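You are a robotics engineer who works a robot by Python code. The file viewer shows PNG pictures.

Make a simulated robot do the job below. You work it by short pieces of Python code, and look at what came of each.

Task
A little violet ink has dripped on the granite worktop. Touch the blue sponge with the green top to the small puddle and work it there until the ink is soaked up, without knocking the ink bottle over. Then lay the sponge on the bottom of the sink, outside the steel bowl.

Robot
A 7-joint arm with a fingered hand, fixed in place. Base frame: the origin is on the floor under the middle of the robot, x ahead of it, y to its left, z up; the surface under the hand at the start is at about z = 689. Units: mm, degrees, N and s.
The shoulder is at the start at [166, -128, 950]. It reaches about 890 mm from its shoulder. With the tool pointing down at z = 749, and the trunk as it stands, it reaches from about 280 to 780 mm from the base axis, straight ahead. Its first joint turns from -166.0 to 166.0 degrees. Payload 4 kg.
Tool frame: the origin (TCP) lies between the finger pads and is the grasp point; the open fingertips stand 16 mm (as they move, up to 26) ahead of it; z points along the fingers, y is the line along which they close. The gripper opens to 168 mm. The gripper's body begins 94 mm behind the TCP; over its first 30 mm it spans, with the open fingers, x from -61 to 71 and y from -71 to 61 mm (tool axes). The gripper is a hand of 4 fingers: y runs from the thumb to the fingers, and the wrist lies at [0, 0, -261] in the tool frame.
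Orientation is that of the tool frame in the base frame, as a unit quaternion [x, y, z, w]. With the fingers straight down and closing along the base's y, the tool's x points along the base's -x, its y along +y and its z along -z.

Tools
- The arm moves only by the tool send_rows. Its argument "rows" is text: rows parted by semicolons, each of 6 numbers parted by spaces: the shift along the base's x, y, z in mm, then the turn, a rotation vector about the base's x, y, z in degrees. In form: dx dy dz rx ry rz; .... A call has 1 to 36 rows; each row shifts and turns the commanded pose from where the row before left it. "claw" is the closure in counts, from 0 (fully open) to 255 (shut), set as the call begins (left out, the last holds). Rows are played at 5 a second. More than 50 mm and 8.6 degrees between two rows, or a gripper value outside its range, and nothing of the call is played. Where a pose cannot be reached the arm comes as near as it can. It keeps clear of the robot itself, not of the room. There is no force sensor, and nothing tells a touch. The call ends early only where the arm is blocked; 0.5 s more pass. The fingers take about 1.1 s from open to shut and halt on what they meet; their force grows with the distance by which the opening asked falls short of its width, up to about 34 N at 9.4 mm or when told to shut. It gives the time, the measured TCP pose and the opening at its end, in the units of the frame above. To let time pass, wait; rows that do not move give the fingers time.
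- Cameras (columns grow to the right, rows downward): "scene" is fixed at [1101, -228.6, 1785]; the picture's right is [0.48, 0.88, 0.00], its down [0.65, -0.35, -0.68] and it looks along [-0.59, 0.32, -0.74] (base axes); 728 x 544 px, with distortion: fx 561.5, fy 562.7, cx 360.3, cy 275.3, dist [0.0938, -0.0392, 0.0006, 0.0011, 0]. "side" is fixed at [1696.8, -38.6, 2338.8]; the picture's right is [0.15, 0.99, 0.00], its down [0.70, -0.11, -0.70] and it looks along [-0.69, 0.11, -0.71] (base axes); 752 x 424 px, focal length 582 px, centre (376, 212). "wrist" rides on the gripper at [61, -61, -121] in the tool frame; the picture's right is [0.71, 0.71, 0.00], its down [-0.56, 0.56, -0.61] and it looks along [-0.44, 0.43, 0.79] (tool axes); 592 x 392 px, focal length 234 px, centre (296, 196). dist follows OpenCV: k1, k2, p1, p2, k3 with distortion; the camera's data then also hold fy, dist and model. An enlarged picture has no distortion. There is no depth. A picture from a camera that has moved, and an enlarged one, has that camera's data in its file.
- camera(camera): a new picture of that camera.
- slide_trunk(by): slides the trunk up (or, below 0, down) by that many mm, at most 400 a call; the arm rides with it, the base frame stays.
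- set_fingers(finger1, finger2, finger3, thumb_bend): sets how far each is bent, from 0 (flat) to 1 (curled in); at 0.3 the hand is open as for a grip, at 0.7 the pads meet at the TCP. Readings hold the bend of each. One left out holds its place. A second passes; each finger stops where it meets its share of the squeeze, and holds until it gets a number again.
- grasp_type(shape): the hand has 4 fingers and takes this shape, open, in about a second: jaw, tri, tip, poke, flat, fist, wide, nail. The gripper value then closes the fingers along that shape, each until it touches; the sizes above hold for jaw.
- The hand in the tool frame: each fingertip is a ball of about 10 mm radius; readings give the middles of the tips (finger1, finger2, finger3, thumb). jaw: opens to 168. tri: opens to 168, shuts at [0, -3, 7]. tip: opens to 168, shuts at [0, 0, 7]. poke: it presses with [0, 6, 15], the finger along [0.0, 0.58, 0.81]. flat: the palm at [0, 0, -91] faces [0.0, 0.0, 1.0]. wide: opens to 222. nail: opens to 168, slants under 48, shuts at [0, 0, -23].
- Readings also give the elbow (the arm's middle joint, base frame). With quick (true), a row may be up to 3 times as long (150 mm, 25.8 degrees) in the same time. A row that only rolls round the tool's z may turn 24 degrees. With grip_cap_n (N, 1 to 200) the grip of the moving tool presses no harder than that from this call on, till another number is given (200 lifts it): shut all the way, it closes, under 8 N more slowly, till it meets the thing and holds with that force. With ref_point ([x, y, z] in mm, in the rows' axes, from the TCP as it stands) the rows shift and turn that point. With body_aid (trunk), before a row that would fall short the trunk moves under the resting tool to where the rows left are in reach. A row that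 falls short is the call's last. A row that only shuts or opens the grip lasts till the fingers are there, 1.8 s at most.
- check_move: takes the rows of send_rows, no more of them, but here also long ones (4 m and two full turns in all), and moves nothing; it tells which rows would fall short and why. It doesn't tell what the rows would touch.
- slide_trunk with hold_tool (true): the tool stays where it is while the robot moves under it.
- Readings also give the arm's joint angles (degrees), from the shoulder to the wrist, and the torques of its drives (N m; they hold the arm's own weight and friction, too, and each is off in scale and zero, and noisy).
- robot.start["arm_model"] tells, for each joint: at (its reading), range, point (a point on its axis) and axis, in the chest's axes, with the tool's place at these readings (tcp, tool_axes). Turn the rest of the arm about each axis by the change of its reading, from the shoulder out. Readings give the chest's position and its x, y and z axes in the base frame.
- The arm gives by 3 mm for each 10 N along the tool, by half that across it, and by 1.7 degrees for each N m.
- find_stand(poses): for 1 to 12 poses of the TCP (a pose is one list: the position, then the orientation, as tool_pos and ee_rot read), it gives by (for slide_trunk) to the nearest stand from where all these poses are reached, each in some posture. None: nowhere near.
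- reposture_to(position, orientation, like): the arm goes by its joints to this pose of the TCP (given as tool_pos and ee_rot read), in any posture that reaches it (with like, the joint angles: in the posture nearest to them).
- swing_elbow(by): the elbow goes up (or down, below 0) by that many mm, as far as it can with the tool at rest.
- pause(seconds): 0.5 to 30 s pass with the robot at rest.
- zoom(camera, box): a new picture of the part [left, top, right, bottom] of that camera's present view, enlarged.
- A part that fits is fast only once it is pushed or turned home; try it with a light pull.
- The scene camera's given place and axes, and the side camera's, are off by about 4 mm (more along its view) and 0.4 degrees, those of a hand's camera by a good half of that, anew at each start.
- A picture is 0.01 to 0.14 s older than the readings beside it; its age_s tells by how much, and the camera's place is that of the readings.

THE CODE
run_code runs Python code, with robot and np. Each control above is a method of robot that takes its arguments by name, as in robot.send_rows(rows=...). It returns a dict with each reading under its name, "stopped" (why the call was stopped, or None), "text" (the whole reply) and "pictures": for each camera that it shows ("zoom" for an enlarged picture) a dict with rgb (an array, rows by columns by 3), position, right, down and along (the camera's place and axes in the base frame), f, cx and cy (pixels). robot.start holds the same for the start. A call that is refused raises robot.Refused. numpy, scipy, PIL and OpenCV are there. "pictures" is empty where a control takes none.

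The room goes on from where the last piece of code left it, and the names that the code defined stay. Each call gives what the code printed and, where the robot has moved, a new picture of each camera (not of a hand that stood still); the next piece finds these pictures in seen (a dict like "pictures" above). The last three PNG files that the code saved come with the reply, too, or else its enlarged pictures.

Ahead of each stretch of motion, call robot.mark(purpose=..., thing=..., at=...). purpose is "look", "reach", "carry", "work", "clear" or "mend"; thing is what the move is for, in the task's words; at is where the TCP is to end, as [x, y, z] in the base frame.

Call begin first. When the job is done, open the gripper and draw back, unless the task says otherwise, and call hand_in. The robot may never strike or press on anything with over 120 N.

Request:
begin()

```text
The code runs in /workdir/runs/start0.
t: 0.0
tool_pos: [400.0, -83.2, 1189.0]
ee_rot: [0.001, 1.0, 0.0, 0.0]
opening: 167.9
shape: jaw
bend: [0.3, 0.3, 0.3, 0.3]
fingertips: [[92.7, -0.1, 6.8], [-0.1, 92.8, 6.8], [-93.1, 0.5, 7.6], [0.3, -92.6, 7.5]]
joint angles: [50.5, -61.1, -8.9, 73.7, 0.0, 115.2, -79.4]
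joint torques: [0.09, 0.73, -5.4, -5.57, -0.01, 0.0, 0.04]
elbow: [161.3, -130.2, 1293.2]
trunk travel left (down, up): [-514.0, 76.0]
chest position: [-0.0, -1.0, 1029.3]
chest axes: [[1.0, 0.0, 0.0], [0.0, 1.0, 0.0], [0.0, 0.0, 1.0]]
at 0 s; pictures: scene, wrist, side
```

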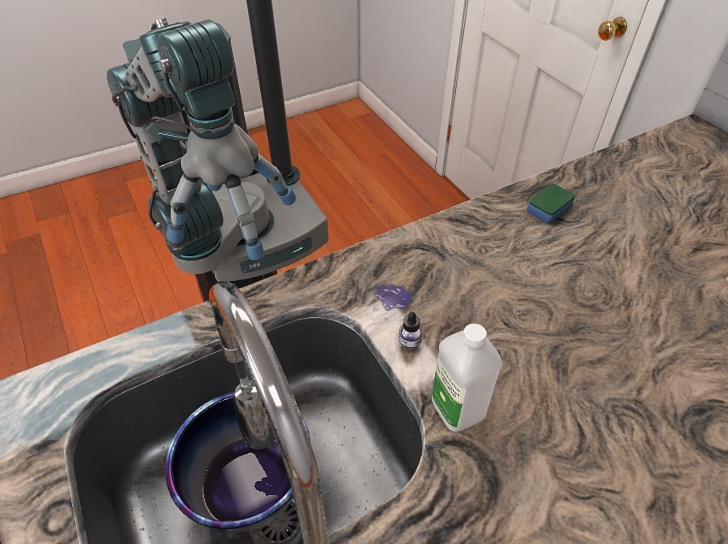

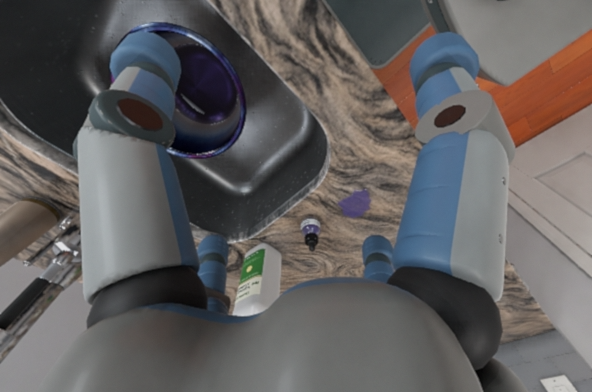

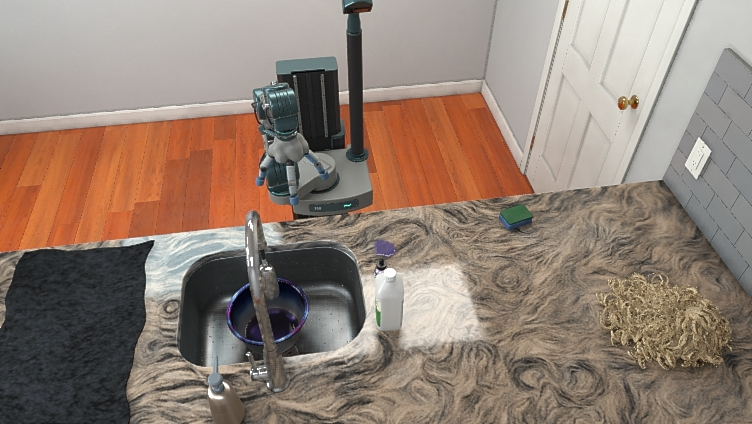

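```python
import numpy as np, json
from PIL import Image
s=robot.start
print(s.keys())
for k,v in s['pictures'].items():
    print(k,{a:(b if a!='rgb' else b.shape) for a,b in v.items()})
print(s['arm_model'])
Z={}
Z['sp_scene']=robot.zoom(camera='scene',box=[500,165,600,240])['pictures']['zoom']
Z['sp_side']=robot.zoom(camera='side',box=[475,185,560,249])['pictures']['zoom']
Z['ink_scene']=robot.zoom(camera='scene',box=[340,265,470,362])['pictures']['zoom']
for k,v in Z.items():
    print(k,{a:(b if a!='rgb' else b.shape) for a,b in v.items()})
```

```text
dict_keys(['stopped', 'text', 't', 'tool_pos', 'ee_rot', 'opening', 'shape', 'bend', 'fingertips', 'joint angles', 'joint torques', 'elbow', 'trunk travel left (down, up)', 'chest position', 'chest axes', 'pictures', 'arm_model'])
scene {'position': array([1101. , -228.6, 1785. ]), 'right': array([0.4786, 0.878 , 0.    ]), 'down': array([ 0.6467, -0.3525, -0.6764]), 'along': array([-0.5939,  0.3237, -0.7366]), 'f': 561.5, 'cx': 360.3, 'cy': 275.3, 'fy': 562.7, 'dist': array([ 0.0938, -0.0392,  0.0006,  0.0011,  0.    ]), 'model': 'radial', 'age_s': 0.039, 'rgb': (544, 728, 3)}
wrist {'position': array([ 339. , -144.3, 1308. ]), 'right': array([-7.080e-01,  7.062e-01,  3.000e-04]), 'down': array([0.5566, 0.5576, 0.6158]), 'along': array([ 0.4348,  0.4362, -0.7878]), 'f': 233.6, 'cx': 296.0, 'cy': 196.0, 'age_s': 0.039, 'rgb': (392, 592, 3)}
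side {'position': array([1696.8,  -38.6, 2338.8]), 'right': array([0.1541, 0.9881, 0.    ]), 'down': array([ 0.7049, -0.1099, -0.7007]), 'along': array([-0.6924,  0.108 , -0.7134]), 'f': 582.5, 'cx': 376.0, 'cy': 212.0, 'age_s': 0.042, 'rgb': (424, 752, 3)}
{'at': [50.46, -61.09, -8.92, 73.71, 0.0, 115.16, -79.37], 'range': [[-164.0, 164.0], [-135.0, 135.0], [-84.0, 118.0], [2.0, 147.0], [-84.0, 84.0], [-115.0, 115.0], [-172.0, 172.0]], 'point': [[60.0, 0.0, -159.7], [165.7, -128.0, -79.7], [165.7, -128.0, 0.1], [160.6, -129.0, 264.7], [333.7, -96.5, 387.4], [400.3, -84.0, 419.3], [400.3, -84.0, 349.3]], 'axis': [[0.0, 0.0, -1.0], [0.0, 0.0, -1.0], [-0.1844, 0.9828, 0.0], [-0.1844, 0.9828, 0.0], [0.4186, 0.0786, -0.9048], [-0.1845, 0.9828, 0.0], [0.0008, 0.0001, -1.0]], 'slides': [False, False, False, False, False, False, False], 'tcp': [400.5, -84.0, 158.5], 'tool_axes': [[-1.0, 0.0, -0.0008], [0.0, 1.0, 0.0001], [0.0008, 0.0001, -1.0]]}
sp_scene {'position': array([1101. , -228.6, 1785. ]), 'right': array([0.4786, 0.878 , 0.    ]), 'down': array([ 0.6467, -0.3525, -0.6764]), 'along': array([-0.5939,  0.3237, -0.7366]), 'f': 4094.8, 'cx': -1000.1, 'cy': 795.8, 'age_s': 0.039, 'rgb': (543, 728, 3)}
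sp_side {'position': array([1696.8,  -38.6, 2338.8]), 'right': array([0.1541, 0.9881, 0.    ]), 'down': array([ 0.7049, -0.1099, -0.7007]), 'along': array([-0.6924,  0.108 , -0.7134]), 'f': 3858.8, 'cx': -561.4, 'cy': 178.9, 'age_s': 0.042, 'rgb': (424, 752, 3)}
ink_scene {'position': array([1101. , -228.6, 1785. ]), 'right': array([0.4786, 0.878 , 0.    ]), 'down': array([ 0.6467, -0.3525, -0.6764]), 'along': array([-0.5939,  0.3237, -0.7366]), 'f': 3155.9, 'cx': 114.0, 'cy': 57.9, 'age_s': 0.039, 'rgb': (543, 728, 3)}
at 0 s; pictures: 002_zoom.png, 003_zoom.png, 004_zoom.png
```

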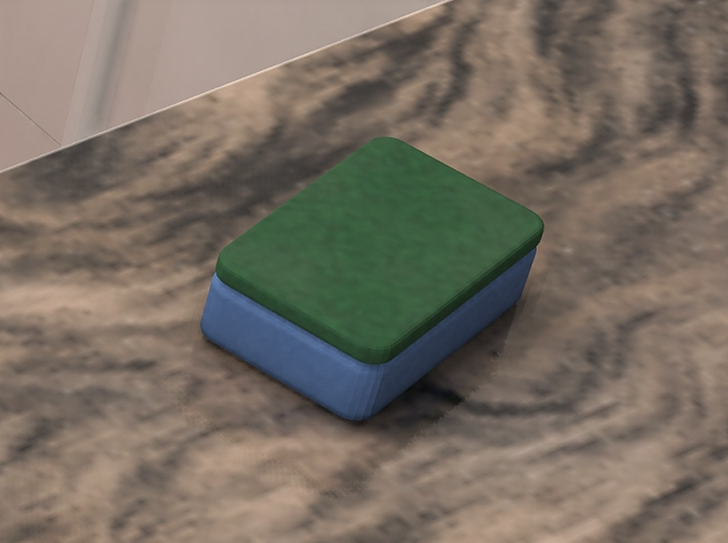

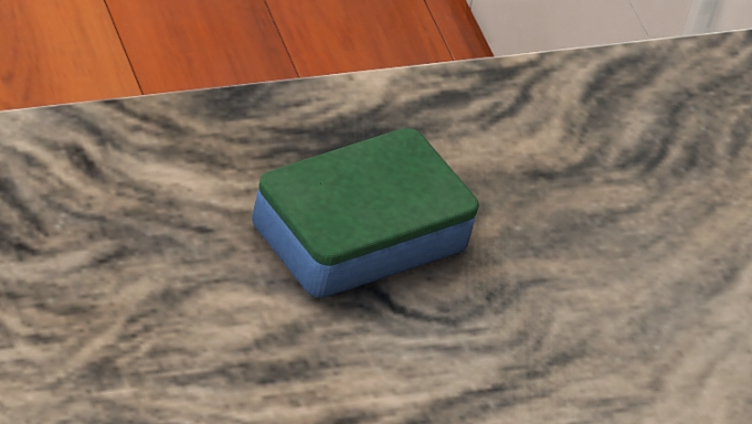

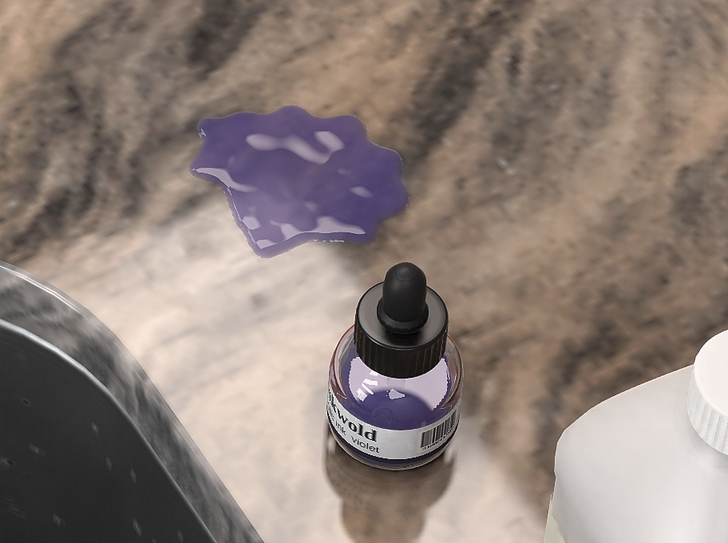

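```python
Z['ink_side']=robot.zoom(camera='side',box=[330,225,470,335])['pictures']['zoom']
Z['sink_side']=robot.zoom(camera='side',box=[160,195,400,400])['pictures']['zoom']
Z['sink_scene']=robot.zoom(camera='scene',box=[50,265,450,544])['pictures']['zoom']
for k,v in Z.items():
    print(k,v['f'],v['cx'],v['cy'],v['rgb'].shape)
```

```text
sp_scene 4094.8 -1000.1 795.8 (543, 728, 3)
sp_side 3858.8 -561.4 178.9 (424, 752, 3)
ink_scene 3155.9 114.0 57.9 (543, 728, 3)
ink_side 2245.1 283.5 -50.1 (424, 752, 3)
sink_side 1204.7 574.6 35.2 (424, 752, 3)
sink_scene 1040.0 562.2 39.2 (543, 728, 3)
at 0 s; pictures: 005_zoom.png, 006_zoom.png, 007_zoom.png
```

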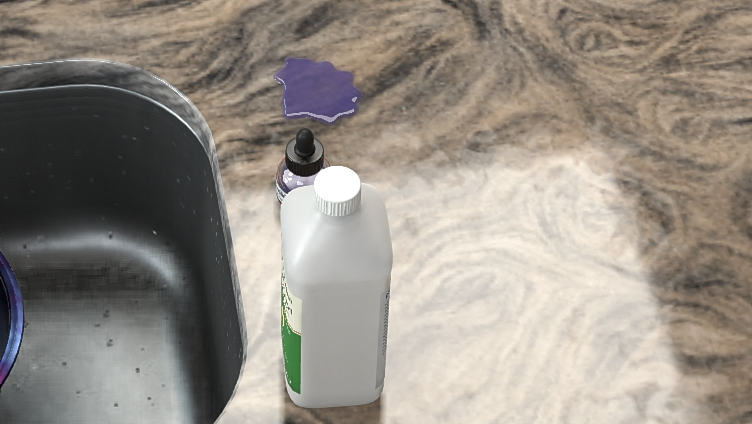

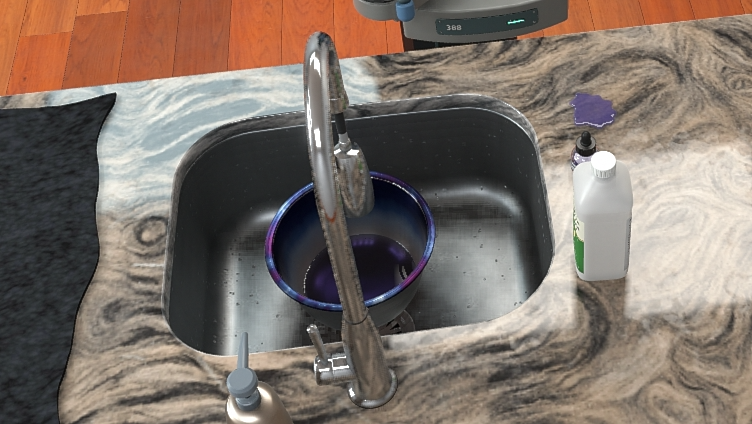

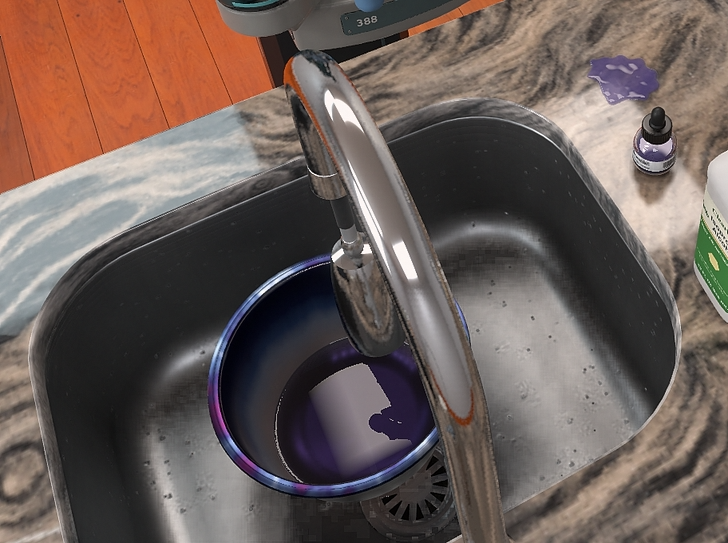

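```python
import cv2
P0=robot.start['pictures']
def ray(c,u,v):
    if 'dist' in c:
        K=np.array([[c['f'],0,c['cx']],[0,c['fy'],c['cy']],[0,0,1]])
        x,y=cv2.undistortPoints(np.array([[[u,v]]],float),K,np.array(c['dist']))[0,0]
    else:
        x=(u-c['cx'])/c['f']; y=(v-c['cy'])/c['f']
    d=np.array(c['right'])*x+np.array(c['down'])*y+np.array(c['along'])
    return np.array(c['position'],float),d/np.linalg.norm(d)
def onz(c,u,v,z):
    o,d=ray(c,u,v); return o+d*(z-o[2])/d[2]
def tri(*obs):
    A=np.zeros((3,3));b=np.zeros(3);R=[]
    for c,u,v in obs:
        o,d=ray(c,u,v);M=np.eye(3)-np.outer(d,d);A+=M;b+=M@o;R.append((o,M))
    p=np.linalg.solve(A,b)
    return p.round(1),[round(float(np.linalg.norm(M@(p-o))),1) for o,M in R]
def proj(c,p):
    q=np.array(p,float)-c['position']
    x,y,z=q@c['right'],q@c['down'],q@c['along']
    if 'dist' in c:
        K=np.array([[c['f'],0,c['cx']],[0,c['fy'],c['cy']],[0,0,1]])
        return cv2.projectPoints(np.array([[x,y,z]]),np.zeros(3),np.zeros(3),K,np.array(c['dist']))[0][0,0]
    return np.array([c['cx']+c['f']*x/z,c['cy']+c['f']*y/z])
np.set_printoptions(suppress=True,precision=1)
a,b=Z['sp_scene'],Z['sp_side']
for n,p,q in [('top near',(376,352),(326,257)),('top left',(217,260),(259,180)),('top far',(384,136),(409,126)),('top right',(544,217),(480,202)),('bot near',(358,421),(318,298)),('bot left',(201,330),(252,220))]:
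    print(n,tri((a,*p),(b,*q)))
a,b=Z['ink_scene'],Z['ink_side']
print('ink cap',tri((a,405,270),(b,304,132)))
print('puddle corner',tri((a,265,256),(b,286,116)))
print('puddle c',tri((a,300,180),(b,318,90),(P0['wrist'],355,203)))
print('puddle left',tri((a,192,170),(b,275,78)))
print('ink cap3',tri((a,405,270),(b,304,132),(P0['wrist'],312,248)))
print('bottle cap',tri((P0['scene'],475,331),(b,338,182)))
```

```text
top near (array([468.9, 597.4, 950.2]), [1.0, 1.0])
top left (array([415. , 579.3, 953.7]), [1.4, 1.4])
top far (array([394.1, 664.4, 957.2]), [0.4, 0.4])
top right (array([448.2, 683.4, 954.6]), [1.0, 1.0])
bot near (array([470.8, 597.4, 922.8]), [1.3, 1.3])
bot left (array([416.1, 579.7, 925.7]), [1.3, 1.3])
ink cap (array([ 599.7,  148.9, 1007.9]), [1.6, 1.6])
puddle corner (array([521.5, 146.8, 933.7]), [0.0, 0.0])
puddle c (array([480.4, 182.7, 911.4]), [3.3, 2.4, 1.3])
puddle left (array([473.2, 145.4, 928.6]), [1.4, 1.4])
ink cap3 (array([588.1, 153.3, 991.9]), [4.0, 2.8, 1.5])
bottle cap (array([ 754. ,  146.5, 1138.2]), [1.7, 1.7])
at 0 s; pictures: none, as the robot has not moved
```

```python
def projN(c,P):
    q=P-np.array(c['position'])
    x,y,z=q@c['right'],q@c['down'],q@c['along']
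    x=x/z;y=y/z
    if 'dist' in c:
        k1,k2,p1,p2,k3=c['dist'];r2=x*x+y*y;f=1+k1*r2+k2*r2*r2+k3*r2**3
        x,y=x*f+2*p1*x*y+p2*(r2+2*x*x),y*f+p1*(r2+2*y*y)+2*p2*x*y
        u,v=c['cx']+c['f']*x,c['cy']+c['fy']*y
    else:
        u,v=c['cx']+c['f']*x,c['cy']+c['f']*y
    u=np.where(z>0,u,-1e4)
    return u,v
def ortho(c,z,x0,x1,y0,y1,s=1.0,grid=50):
    # picture: right = +y, down = +x
    xs=np.arange(x0,x1,1/s);ys=np.arange(y0,y1,1/s)
    X,Y=np.meshgrid(xs,ys,indexing='ij')
    u,v=projN(c,np.stack([X,Y,np.full_like(X,z)],-1))
    im=cv2.remap(c['rgb'],u.astype('f4'),v.astype('f4'),cv2.INTER_CUBIC)
    if grid:
        im=im.copy()
        for x in range(int(np.ceil(x0/grid))*grid,int(x1),grid):
            r=int((x-x0)*s);im[r,::3]=(255,255,0);cv2.putText(im,str(x),(2,r-2),0,0.35,(0,255,255),1)
        for y in range(int(np.ceil(y0/grid))*grid,int(y1),grid):
            r=int((y-y0)*s);im[::3,r]=(255,255,0);cv2.putText(im,str(y),(r+2,10),0,0.35,(0,255,255),1)
    return im
for k in ['scene','side','wrist']:
    Image.fromarray(ortho(P0[k],922,300,1000,-550,750,0.9)).save(f'o_{k}.png')
```

```text
at 0 s; pictures: o_scene.png, o_side.png, o_wrist.png
```

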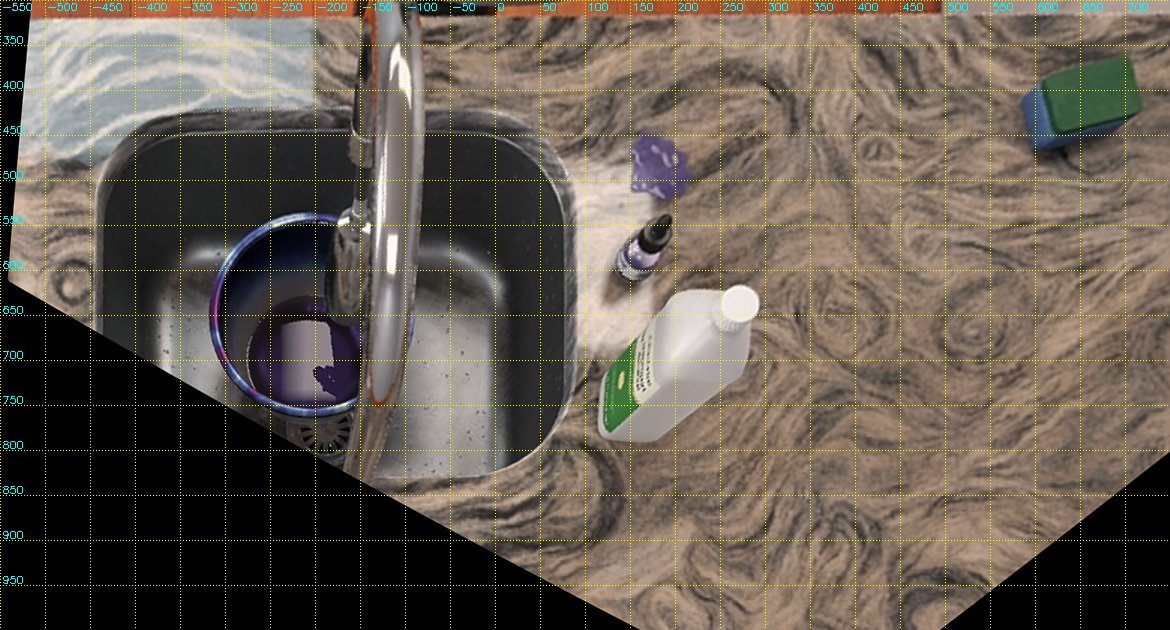

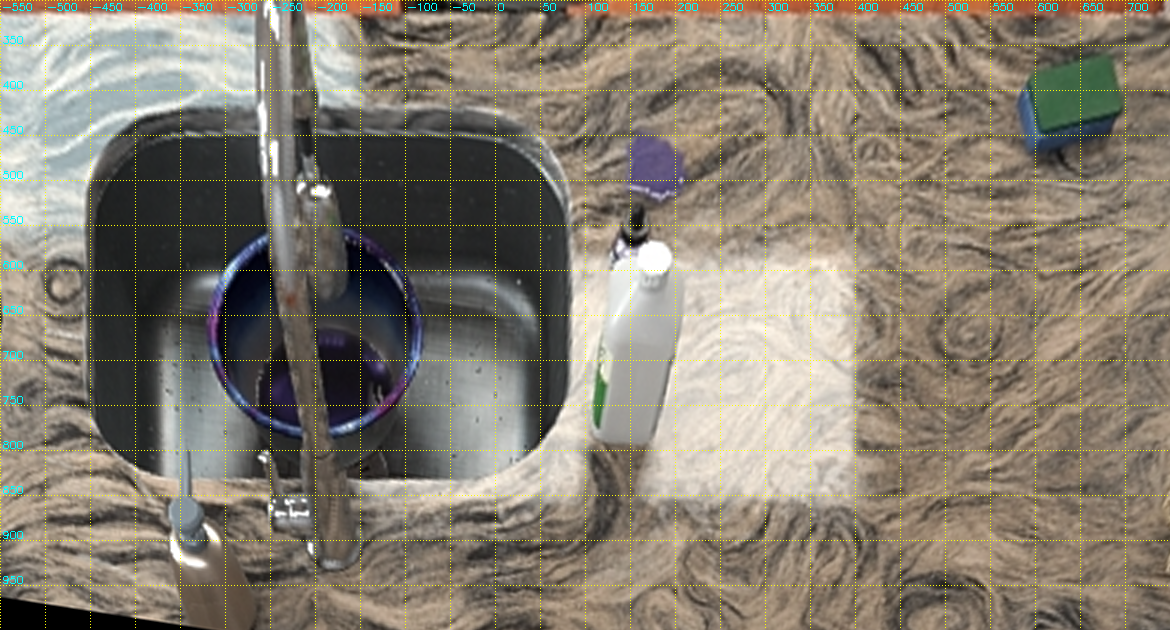

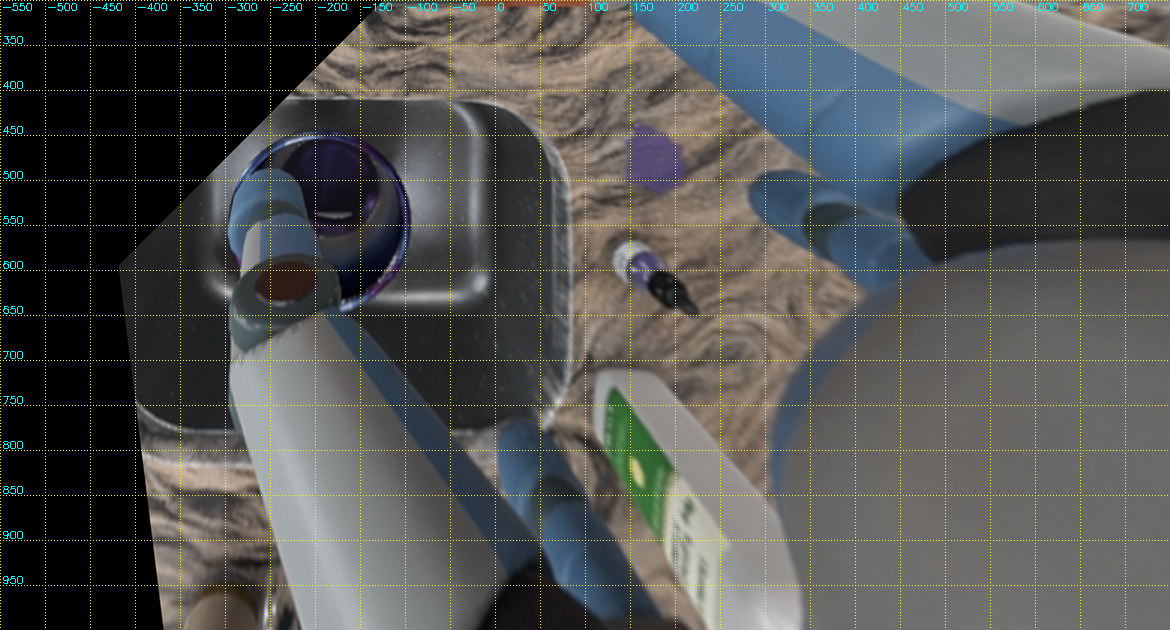

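```python
def zm(cam,box): return robot.zoom(camera=cam,box=box)['pictures']['zoom']
Z['w_ink']=zm('wrist',[250,140,430,260])
Z['w_sink']=zm('wrist',[120,10,360,250])
Z['hand_scene']=zm('scene',[140,140,320,275])
```

```text
at 0 s; pictures: 008_zoom.png, 009_zoom.png, 010_zoom.png
```

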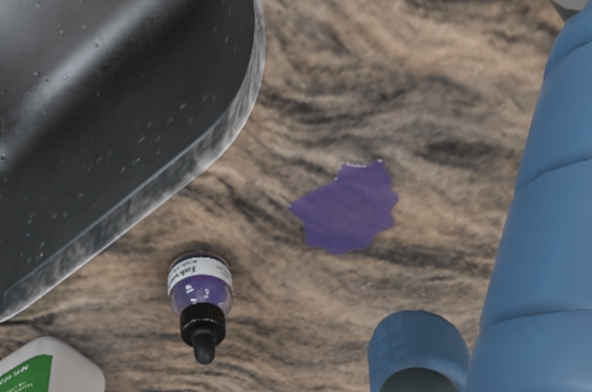

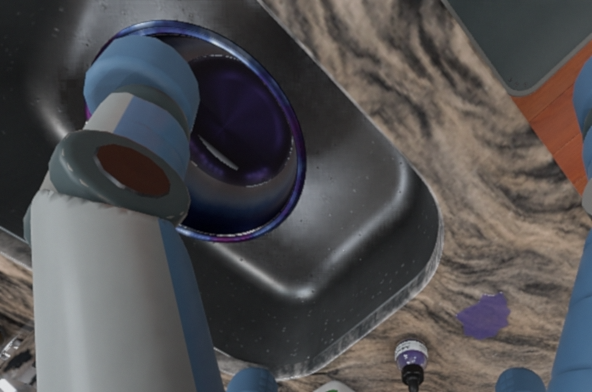

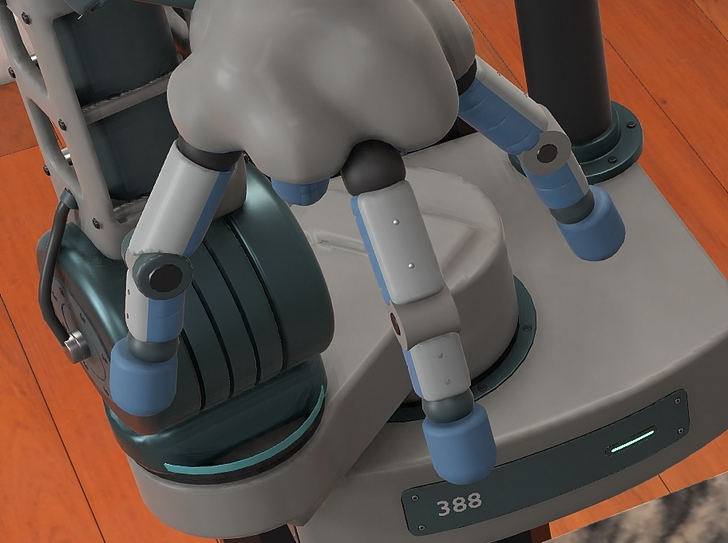

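```python
from scipy.spatial.transform import Rotation as Rot
from scipy.optimize import least_squares
Z['c_scene']=zm('scene',[230,200,560,447])
Z['c_side']=zm('side',[280,190,550,342])
Z['w_c']=zm('wrist',[220,0,440,250])
Z['hand_side']=zm('side',[235,135,350,215])
def gray(im):
    g=cv2.cvtColor(im,cv2.COLOR_RGB2GRAY).astype('f4'); g=np.log(g+10)
    return cv2.GaussianBlur(g,(0,0),1.5)-cv2.GaussianBlur(g,(0,0),8)
def matches(ca,cb,z,pts,half=25,srch=20,thr=0.6):
    out=[]
    for (x,y) in pts:
        A=ortho(ca,z,x-half-15,x+half+15,y-half-15,y+half+15,1,0);B=ortho(cb,z,x-half-srch,x+half+srch,y-half-srch,y+half+srch,1,0)
        if (A.sum(2)==0).any() or (B.sum(2)==0).mean()>0.1: continue
        r=cv2.matchTemplate(gray(B),gray(A)[15:-15,15:-15],cv2.TM_CCOEFF_NORMED)
        _,m,_,(j,i)=cv2.minMaxLoc(r)
        if m<thr or i in(0,r.shape[0]-1) or j in (0,r.shape[1]-1): continue
        di=0.5*(r[i-1,j]-r[i+1,j])/(r[i-1,j]-2*r[i,j]+r[i+1,j]);dj=0.5*(r[i,j-1]-r[i,j+1])/(r[i,j-1]-2*r[i,j]+r[i,j+1])
        out.append((x,y,x+i+di-srch,y+j+dj-srch,m))
    return np.array(out)
pts=[(x,y) for x in range(350,700,30) for y in range(-150,700,30)]
M1=matches(Z['c_scene'],Z['w_c'],913,pts)
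M2=matches(Z['c_scene'],Z['c_side'],913,pts,thr=0.75)
for M in (M1,M2):
    print(len(M)); print(np.c_[M[:,:2],M[:,2:4]-M[:,:2],M[:,4]*100][::max(1,len(M)//25)])
```

```text
60
[[350.  -60.   -2.9  -3.4  77.8]
 [350.    0.   -2.7  -4.   98.8]
 [350.   60.   -2.2  -4.   99.5]
 [350.  120.   -2.3  -3.5  99.1]
 [350.  180.   -1.1  -3.9  65.4]
 [380.  -30.   -2.3  -3.9  98.8]
 [380.   30.   -2.1  -4.   99.5]
 [380.   90.   -1.8  -3.5  99.1]
 [380.  150.   -1.6  -2.8  98.7]
 [380.  210.   -0.9  -2.8  87.1]
 [410.   60.   -1.7  -3.4  95.2]
 [410.  120.   -1.5  -3.3  98.4]
 [410.  180.   -1.   -2.8  99. ]
 [410.  240.   -0.7  -2.3  70.1]
 [440.  120.   -1.2  -3.2  98. ]
 [440.  180.   -0.7  -2.5  83.9]
 [440.  240.   -0.5  -2.4  97.8]
 [440.  300.    0.7  -3.   71.5]
 [470.  120.   -0.1  -3.7  86.3]
 [470.  210.   -0.2  -2.2  69.9]
 [470.  270.    0.1  -1.9  99. ]
 [500.   30.  -17.1   5.1  77.8]
 [500.  210.   -0.   -2.1  78.8]
 [500.  270.    0.3  -2.1  91.1]
 [530.  240.    0.6  -2.3  95.4]
 [560.   60.  -10.2 -10.8  79.6]
 [560.  240.    1.1  -1.9  93.8]
 [590.   60.    2.7 -11.1  78. ]
 [620.   30.   -7.7 -16.7  84.8]
 [650.   30.  -14.6 -19.   70.7]]
133
[[350.  -60.   -2.8  -6.7  75.7]
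 [350.   90.   -1.9  -7.1  99.6]
 [350.  240.   -0.9  -6.7  99.6]
 [350.  390.   -0.3  -6.7  99.1]
 [380.    0.   -1.9  -7.5  98.8]
 [380.  150.   -1.2  -7.1  99.4]
 [380.  300.   -0.5  -6.6  98.7]
 [380.  450.    0.2  -7.   99.2]
 [410.   30.   -1.6  -7.5  97.6]
 [410.  180.   -0.8  -6.8  99.5]
 [410.  330.   -0.3  -6.7  99.2]
 [410.  480.    0.7  -6.8  99.1]
 [440.    0.    1.2  -3.3  91.9]
 [440.  150.   -0.7  -7.   97.4]
 [440.  300.    0.   -6.8  99.8]
 [440.  450.    0.7  -6.8  98.8]
 [470.  -30.    2.3  -3.9  77.1]
 [470.  120.   -0.6  -6.8  86. ]
 [470.  330.    0.3  -6.8  99.2]
 [470.  480.    1.   -7.1  99.6]
 [500.  270.    0.1  -6.9  99. ]
 [500.  420.    0.8  -6.9  98.1]
 [530.  270.    0.4  -6.6  93.3]
 [530.  420.    1.   -7.1  96.3]
 [560.  330.    0.6  -7.   78.4]
 [560.  480.    1.4  -7.1  98.3]
 [650.  360.    1.5  -7.2  91.5]]
at 0 s; pictures: 012_zoom.png, 013_zoom.png, 014_zoom.png
```

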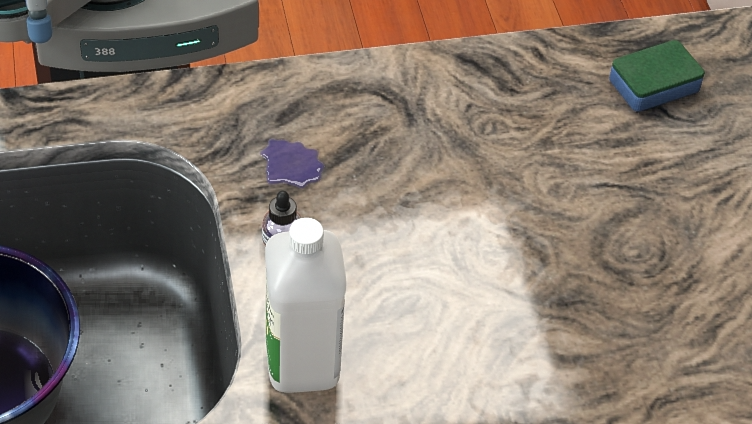

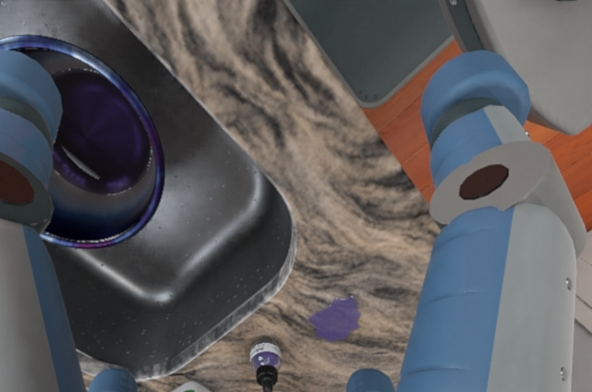

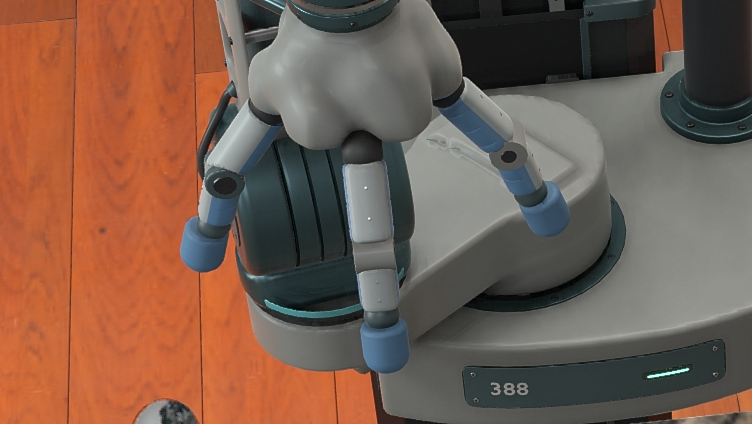

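```python
def corr(c,p):
    R=Rot.from_rotvec(np.radians(p[3:6])).as_matrix()
    d=dict(c); d['position']=np.array(c['position'])+p[:3]
    for k in('right','down','along'): d[k]=R@np.array(c[k])
    return d
def onzN(c,u,v,z):
    d=np.outer((u-c['cx'])/c['f'],c['right'])+np.outer((v-c['cy'])/c['f'],c['down'])+c['along']
    return c['position']+d*((z-c['position'][2])/d[:,2])[:,None]
def topix(ca,cb,M,z):
    zz=np.full(len(M),z)
    return projN(ca,np.c_[M[:,:2],zz]),projN(cb,np.c_[M[:,2:4],zz])
m1=M1[M1[:,4]>0.93]; m2=M2[M2[:,4]>0.96]
pa1,pb1=topix(Z['c_scene'],Z['w_c'],m1,913);pa2,pb2=topix(Z['c_scene'],Z['c_side'],m2,913)
def res(p):
    z=p[18]
    sc=corr(Z['c_scene'],p[:6]);sd=corr(Z['c_side'],p[6:12]);w=corr(Z['w_c'],p[12:18])
    r1=(onzN(sc,*pa1,z)-onzN(w,*pb1,z))[:,:2].ravel()/0.4
    r2=(onzN(sc,*pa2,z)-onzN(sd,*pb2,z))[:,:2].ravel()/0.4
    pr=np.r_[p[:3]/3,p[3:6]/0.25,p[6:9]/3,p[9:12]/0.25,p[12:15]/1.8,p[15:18]/0.2]
    return np.r_[r1,r2,pr]
sol=least_squares(res,np.r_[np.zeros(18),913],loss='soft_l1')
np.set_printoptions(precision=2)
print(sol.x, np.sqrt(np.diag(np.linalg.inv(sol.jac.T@sol.jac))), np.std(sol.fun))
pc=sol.x
tcp=np.array(robot.start['tool_pos']);R0=Rot.from_quat(robot.start['ee_rot'])
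for t in robot.start['fingertips']:
    p=tcp+R0.apply(t)
    print(p,proj(Z['hand_scene'],p),proj(corr(Z['hand_scene'],pc[:6]),p),proj(Z['hand_side'],p),proj(corr(Z['hand_side'],pc[6:12]),p))
```

```text
[  3.28  -0.96   4.13  -0.32   0.17   0.04  -2.29  -0.18  -0.62   0.1
  -0.01  -0.01  -0.14   0.4   -0.71  -0.13   0.26   0.03 912.27] [2.49 1.77 2.23 0.09 0.09 0.12 3.58 2.58 2.81 0.11 0.08 0.1  1.77 1.71
 1.91 0.15 0.15 0.14 2.73] 0.32895001370163796
[ 307.3   -83.11 1182.2 ] [290.26 173.36] [302.76 178.98] [371.56 123.82] [367.73 125.38]
[ 400.29    9.6  1182.2 ] [579.78 230.01] [590.33 234.02] [546.76 213.77] [543.1  215.71]
[ 493.1   -82.89 1181.4 ] [451.34 447.4 ] [463.71 450.69] [390.81 347.21] [386.79 349.24]
[ 399.51 -175.8  1181.5 ] [136.64 378.1 ] [151.43 383.13] [212.61 248.32] [208.4  249.93]
at 0 s; pictures: none, as the robot has not moved
```

```python
SC=lambda c:corr(c,pc[:6]); SD=lambda c:corr(c,pc[6:12]); W0=lambda c:corr(c,pc[12:18])
ZT=912.3
a,b=SC(Z['sp_scene']),SD(Z['sp_side'])
for n,p,q in [('top near',(376,352),(326,257)),('top left',(217,260),(259,180)),('top far',(384,136),(409,126)),('top right',(544,217),(480,202)),('bot near',(358,421),(318,298)),('bot left',(201,330),(252,220))]:
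    print(n,tri((a,*p),(b,*q)),onz(a,*p,ZT),onz(b,*q,ZT))
print('ink cap',tri((SC(Z['ink_scene']),405,272),(SD(Z['ink_side']),304,134),(W0(Z['w_ink']),204,355)))
print('bottle cap',tri((SC(P0['scene']),475,331),(SD(Z['ink_side']),338,182)))
# top views of sponge at candidate top height
ims=[ortho(c,z,360,500,570,710,4,20) for z in (ZT,945) for c in (a,b)]
Image.fromarray(np.vstack([np.hstack(ims[:2]),np.hstack(ims[2:])])).save('sp.png')
ims=[ortho(c,ZT,420,630,100,250,3.5,20) for c in (SC(Z['ink_scene']),SD(Z['ink_side']),W0(Z['w_ink']))]
Image.fromarray(np.hstack(ims)).save('ink.png')
```

```text
top near (array([458.2, 604.8, 939. ]), [0.1, 0.1]) [438.01 630.92 912.3 ] [434.45 617.15 912.3 ]
top left (array([403. , 587. , 942.1]), [0.6, 0.6]) [377.59 616.14 912.3 ] [376.32 600.02 912.3 ]
top far (array([382.5, 672.5, 946.1]), [0.5, 0.5]) [354.21 708.19 912.3 ] [349.96 689.96 912.3 ]
top right (array([437.6, 691.3, 943.8]), [0.1, 0.1]) [412.94 725.5  912.3 ] [409.04 707.86 912.3 ]
bot near (array([459.6, 605.1, 910.7]), [0.2, 0.2]) [460.56 603.69 912.3 ] [461.15 604.28 912.3 ]
bot left (array([403.6, 587.7, 913.1]), [0.5, 0.5]) [402.4  588.78 912.3 ] [403.52 587.8  912.3 ]
ink cap (array([586.5, 153. , 990. ]), [1.3, 0.6, 0.8])
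bottle cap (array([ 747.6,  149.2, 1130.1]), [0.3, 0.3])
at 0 s; pictures: sp.png, ink.png
```

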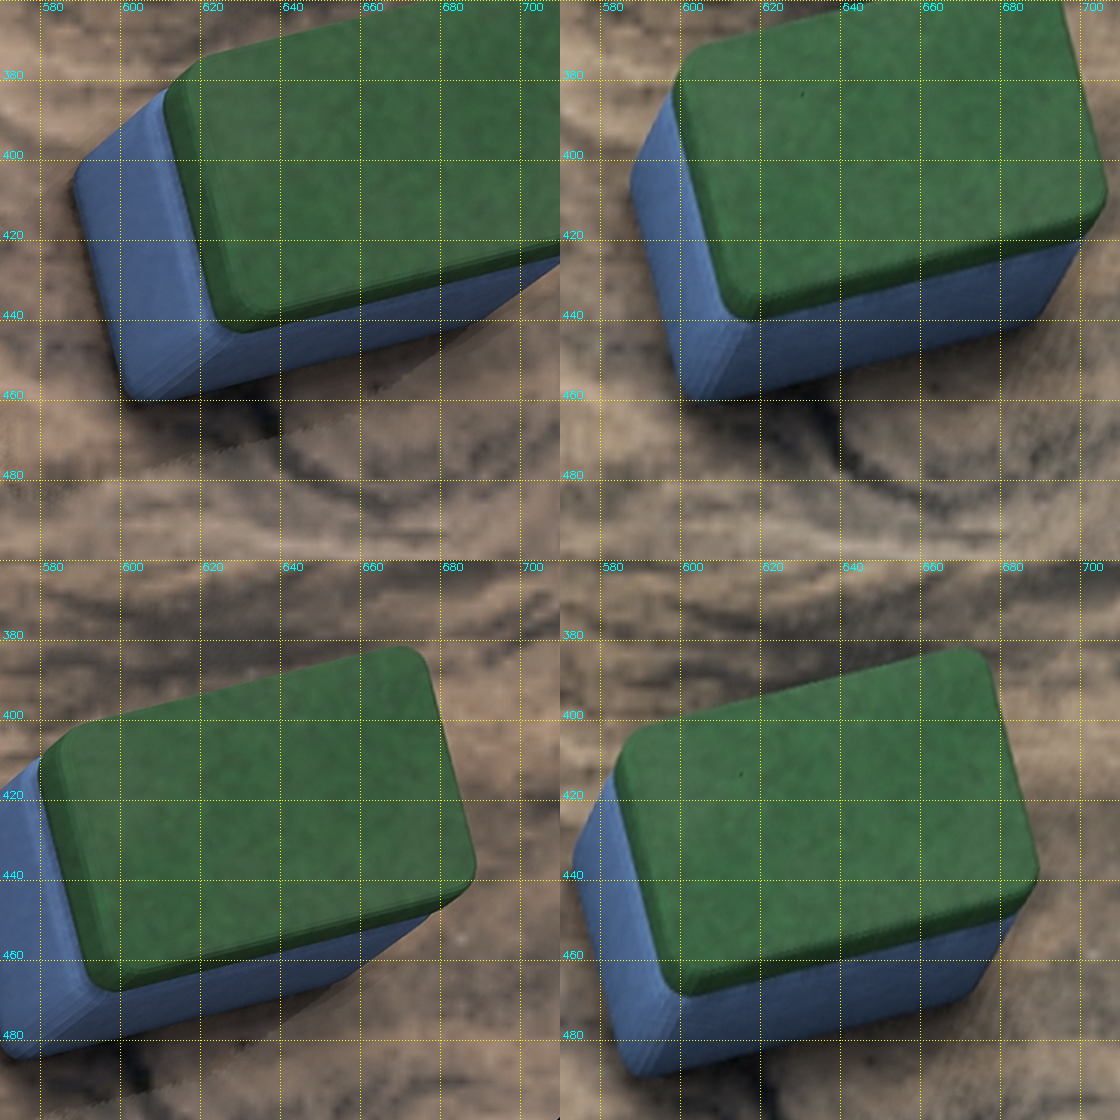

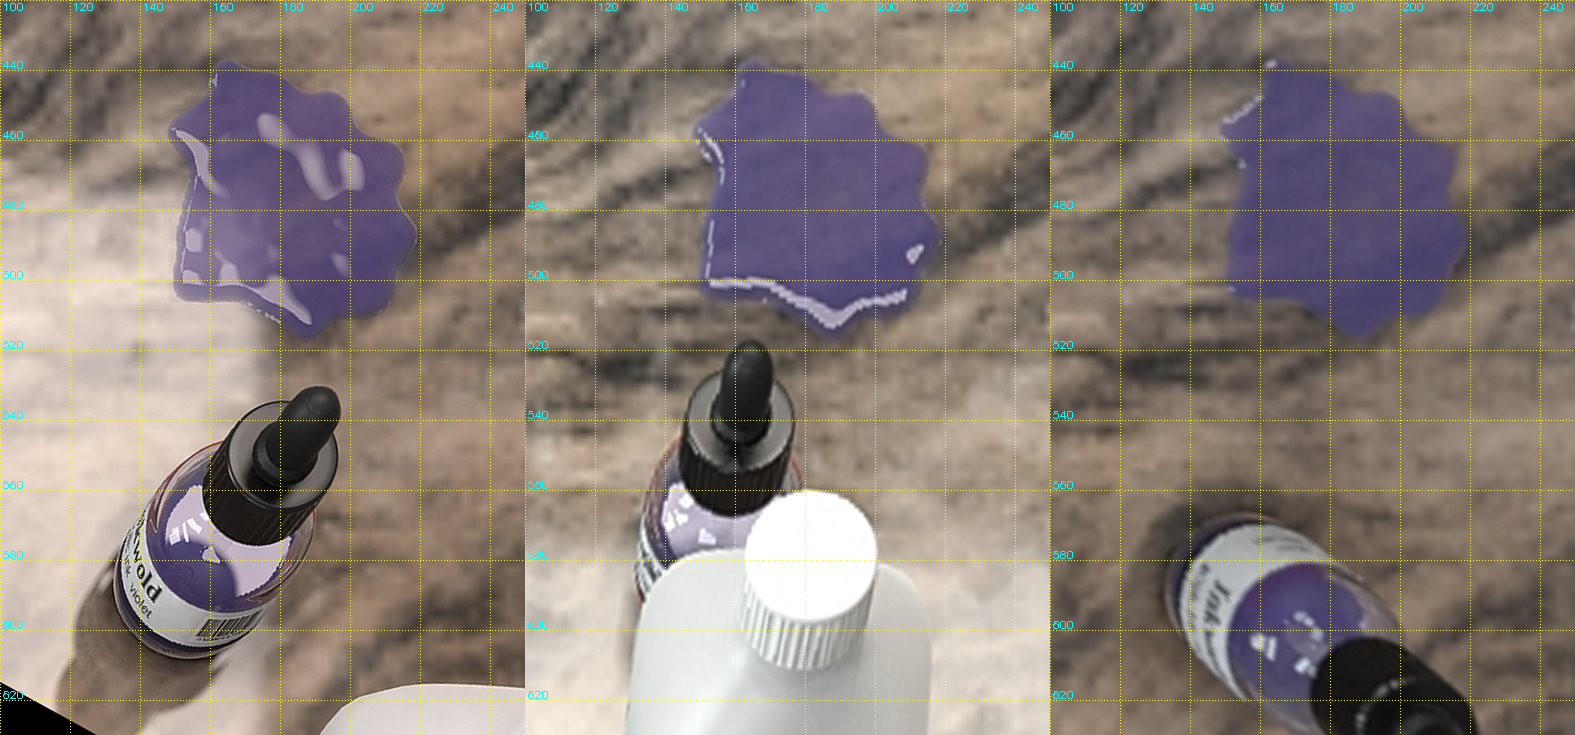

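```python
Z['floor_scene']=zm('scene',[265,350,435,544])
Z['floor_side']=zm('side',[285,270,385,360])
Z['floor_w']=zm('wrist',[200,70,340,230])
```

```text
at 0 s; pictures: 015_zoom.png, 016_zoom.png, 017_zoom.png
```

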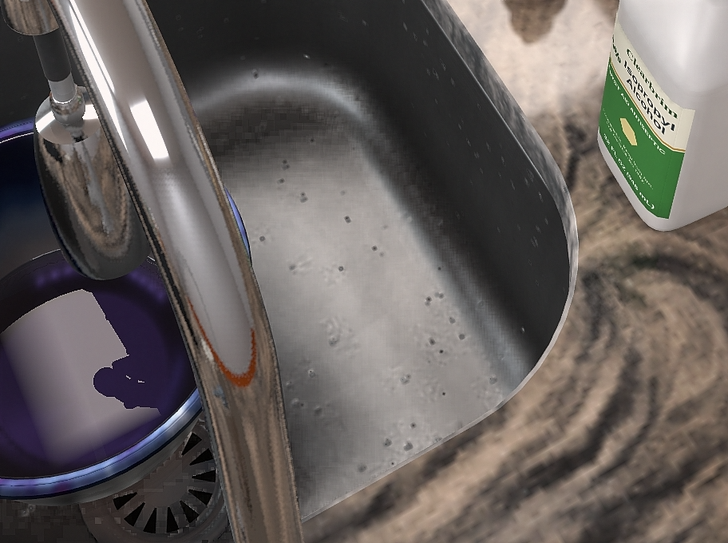

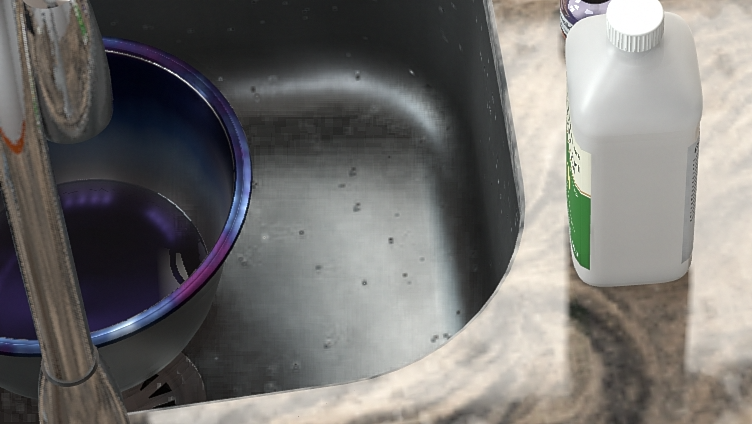

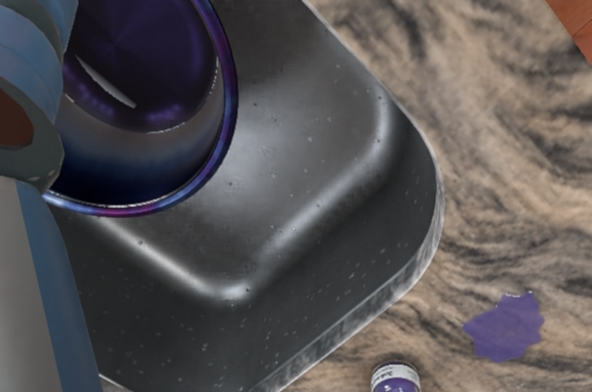

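```python
obs=[(SC(Z['sink_scene']),[(213,400),(222,355),(250,307),(290,272),(325,259),(222,445),(255,478),(310,492),(370,485),(415,458),(462,315)]),
(SD(Z['sink_side']),[(268,250),(280,210),(310,185),(375,175),(412,192),(432,225),(424,260),(395,292),(330,308),(290,292)]),
(W0(Z['w_sink']),[(150,24),(200,32),(250,62),(285,108),(301,165),(290,210),(255,233),(215,237),(110,42)])]
def rr(p):
    return np.array([np.linalg.norm(onz(c,u,v,p[2])[:2]-p[:2])-p[3] for c,L in obs for u,v in L])
s_=least_squares(rr,[580,-200,830,120]);print(s_.x,s_.fun)
a,b=SC(Z['sink_scene']),SD(Z['sink_side'])
print('spout end',tri((a,372,345),(b,358,205)),'spout top',tri((a,352,250),(b,346,150)),'arch',tri((a,318,62),(b,320,40)))
print('tap base',onz(b,372,385,ZT))
ims=[ortho(c,689,400,850,-150,120,2,50) for c in (SC(Z['floor_scene']),SD(Z['floor_side']),W0(Z['floor_w']))]
Image.fromarray(np.hstack(ims)).save('floor.png')
ims=[ortho(c,ZT,380,850,-150,120,2,50) for c in (SC(Z['sink_scene']),SD(Z['sink_side']),W0(Z['w_sink']))]
Image.fromarray(np.hstack(ims)).save('rim.png')
```

```text
[ 597.1  -208.67  822.72  122.84] [-0.64 -4.04 -4.06 -0.32 -0.6   3.48  2.52 -0.94  0.67  0.09  4.71 -1.03
  2.99  2.87 -0.16 -0.7   1.81 -0.87 -0.38 -1.05 -2.34  1.78 -0.37 -0.81
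 -1.98 -0.25  2.75 -1.96 -3.04  1.9 ]
spout end (array([ 692.1, -179.6, 1019. ]), [6.9, 6.9]) spout top (array([ 674.4, -176.5, 1121.8]), [0.2, 0.2]) arch (array([ 725.7, -172.3, 1378.6]), [1.2, 1.2])
tap base [ 896.09 -176.09  912.3 ]
at 0 s; pictures: floor.png, rim.png
```

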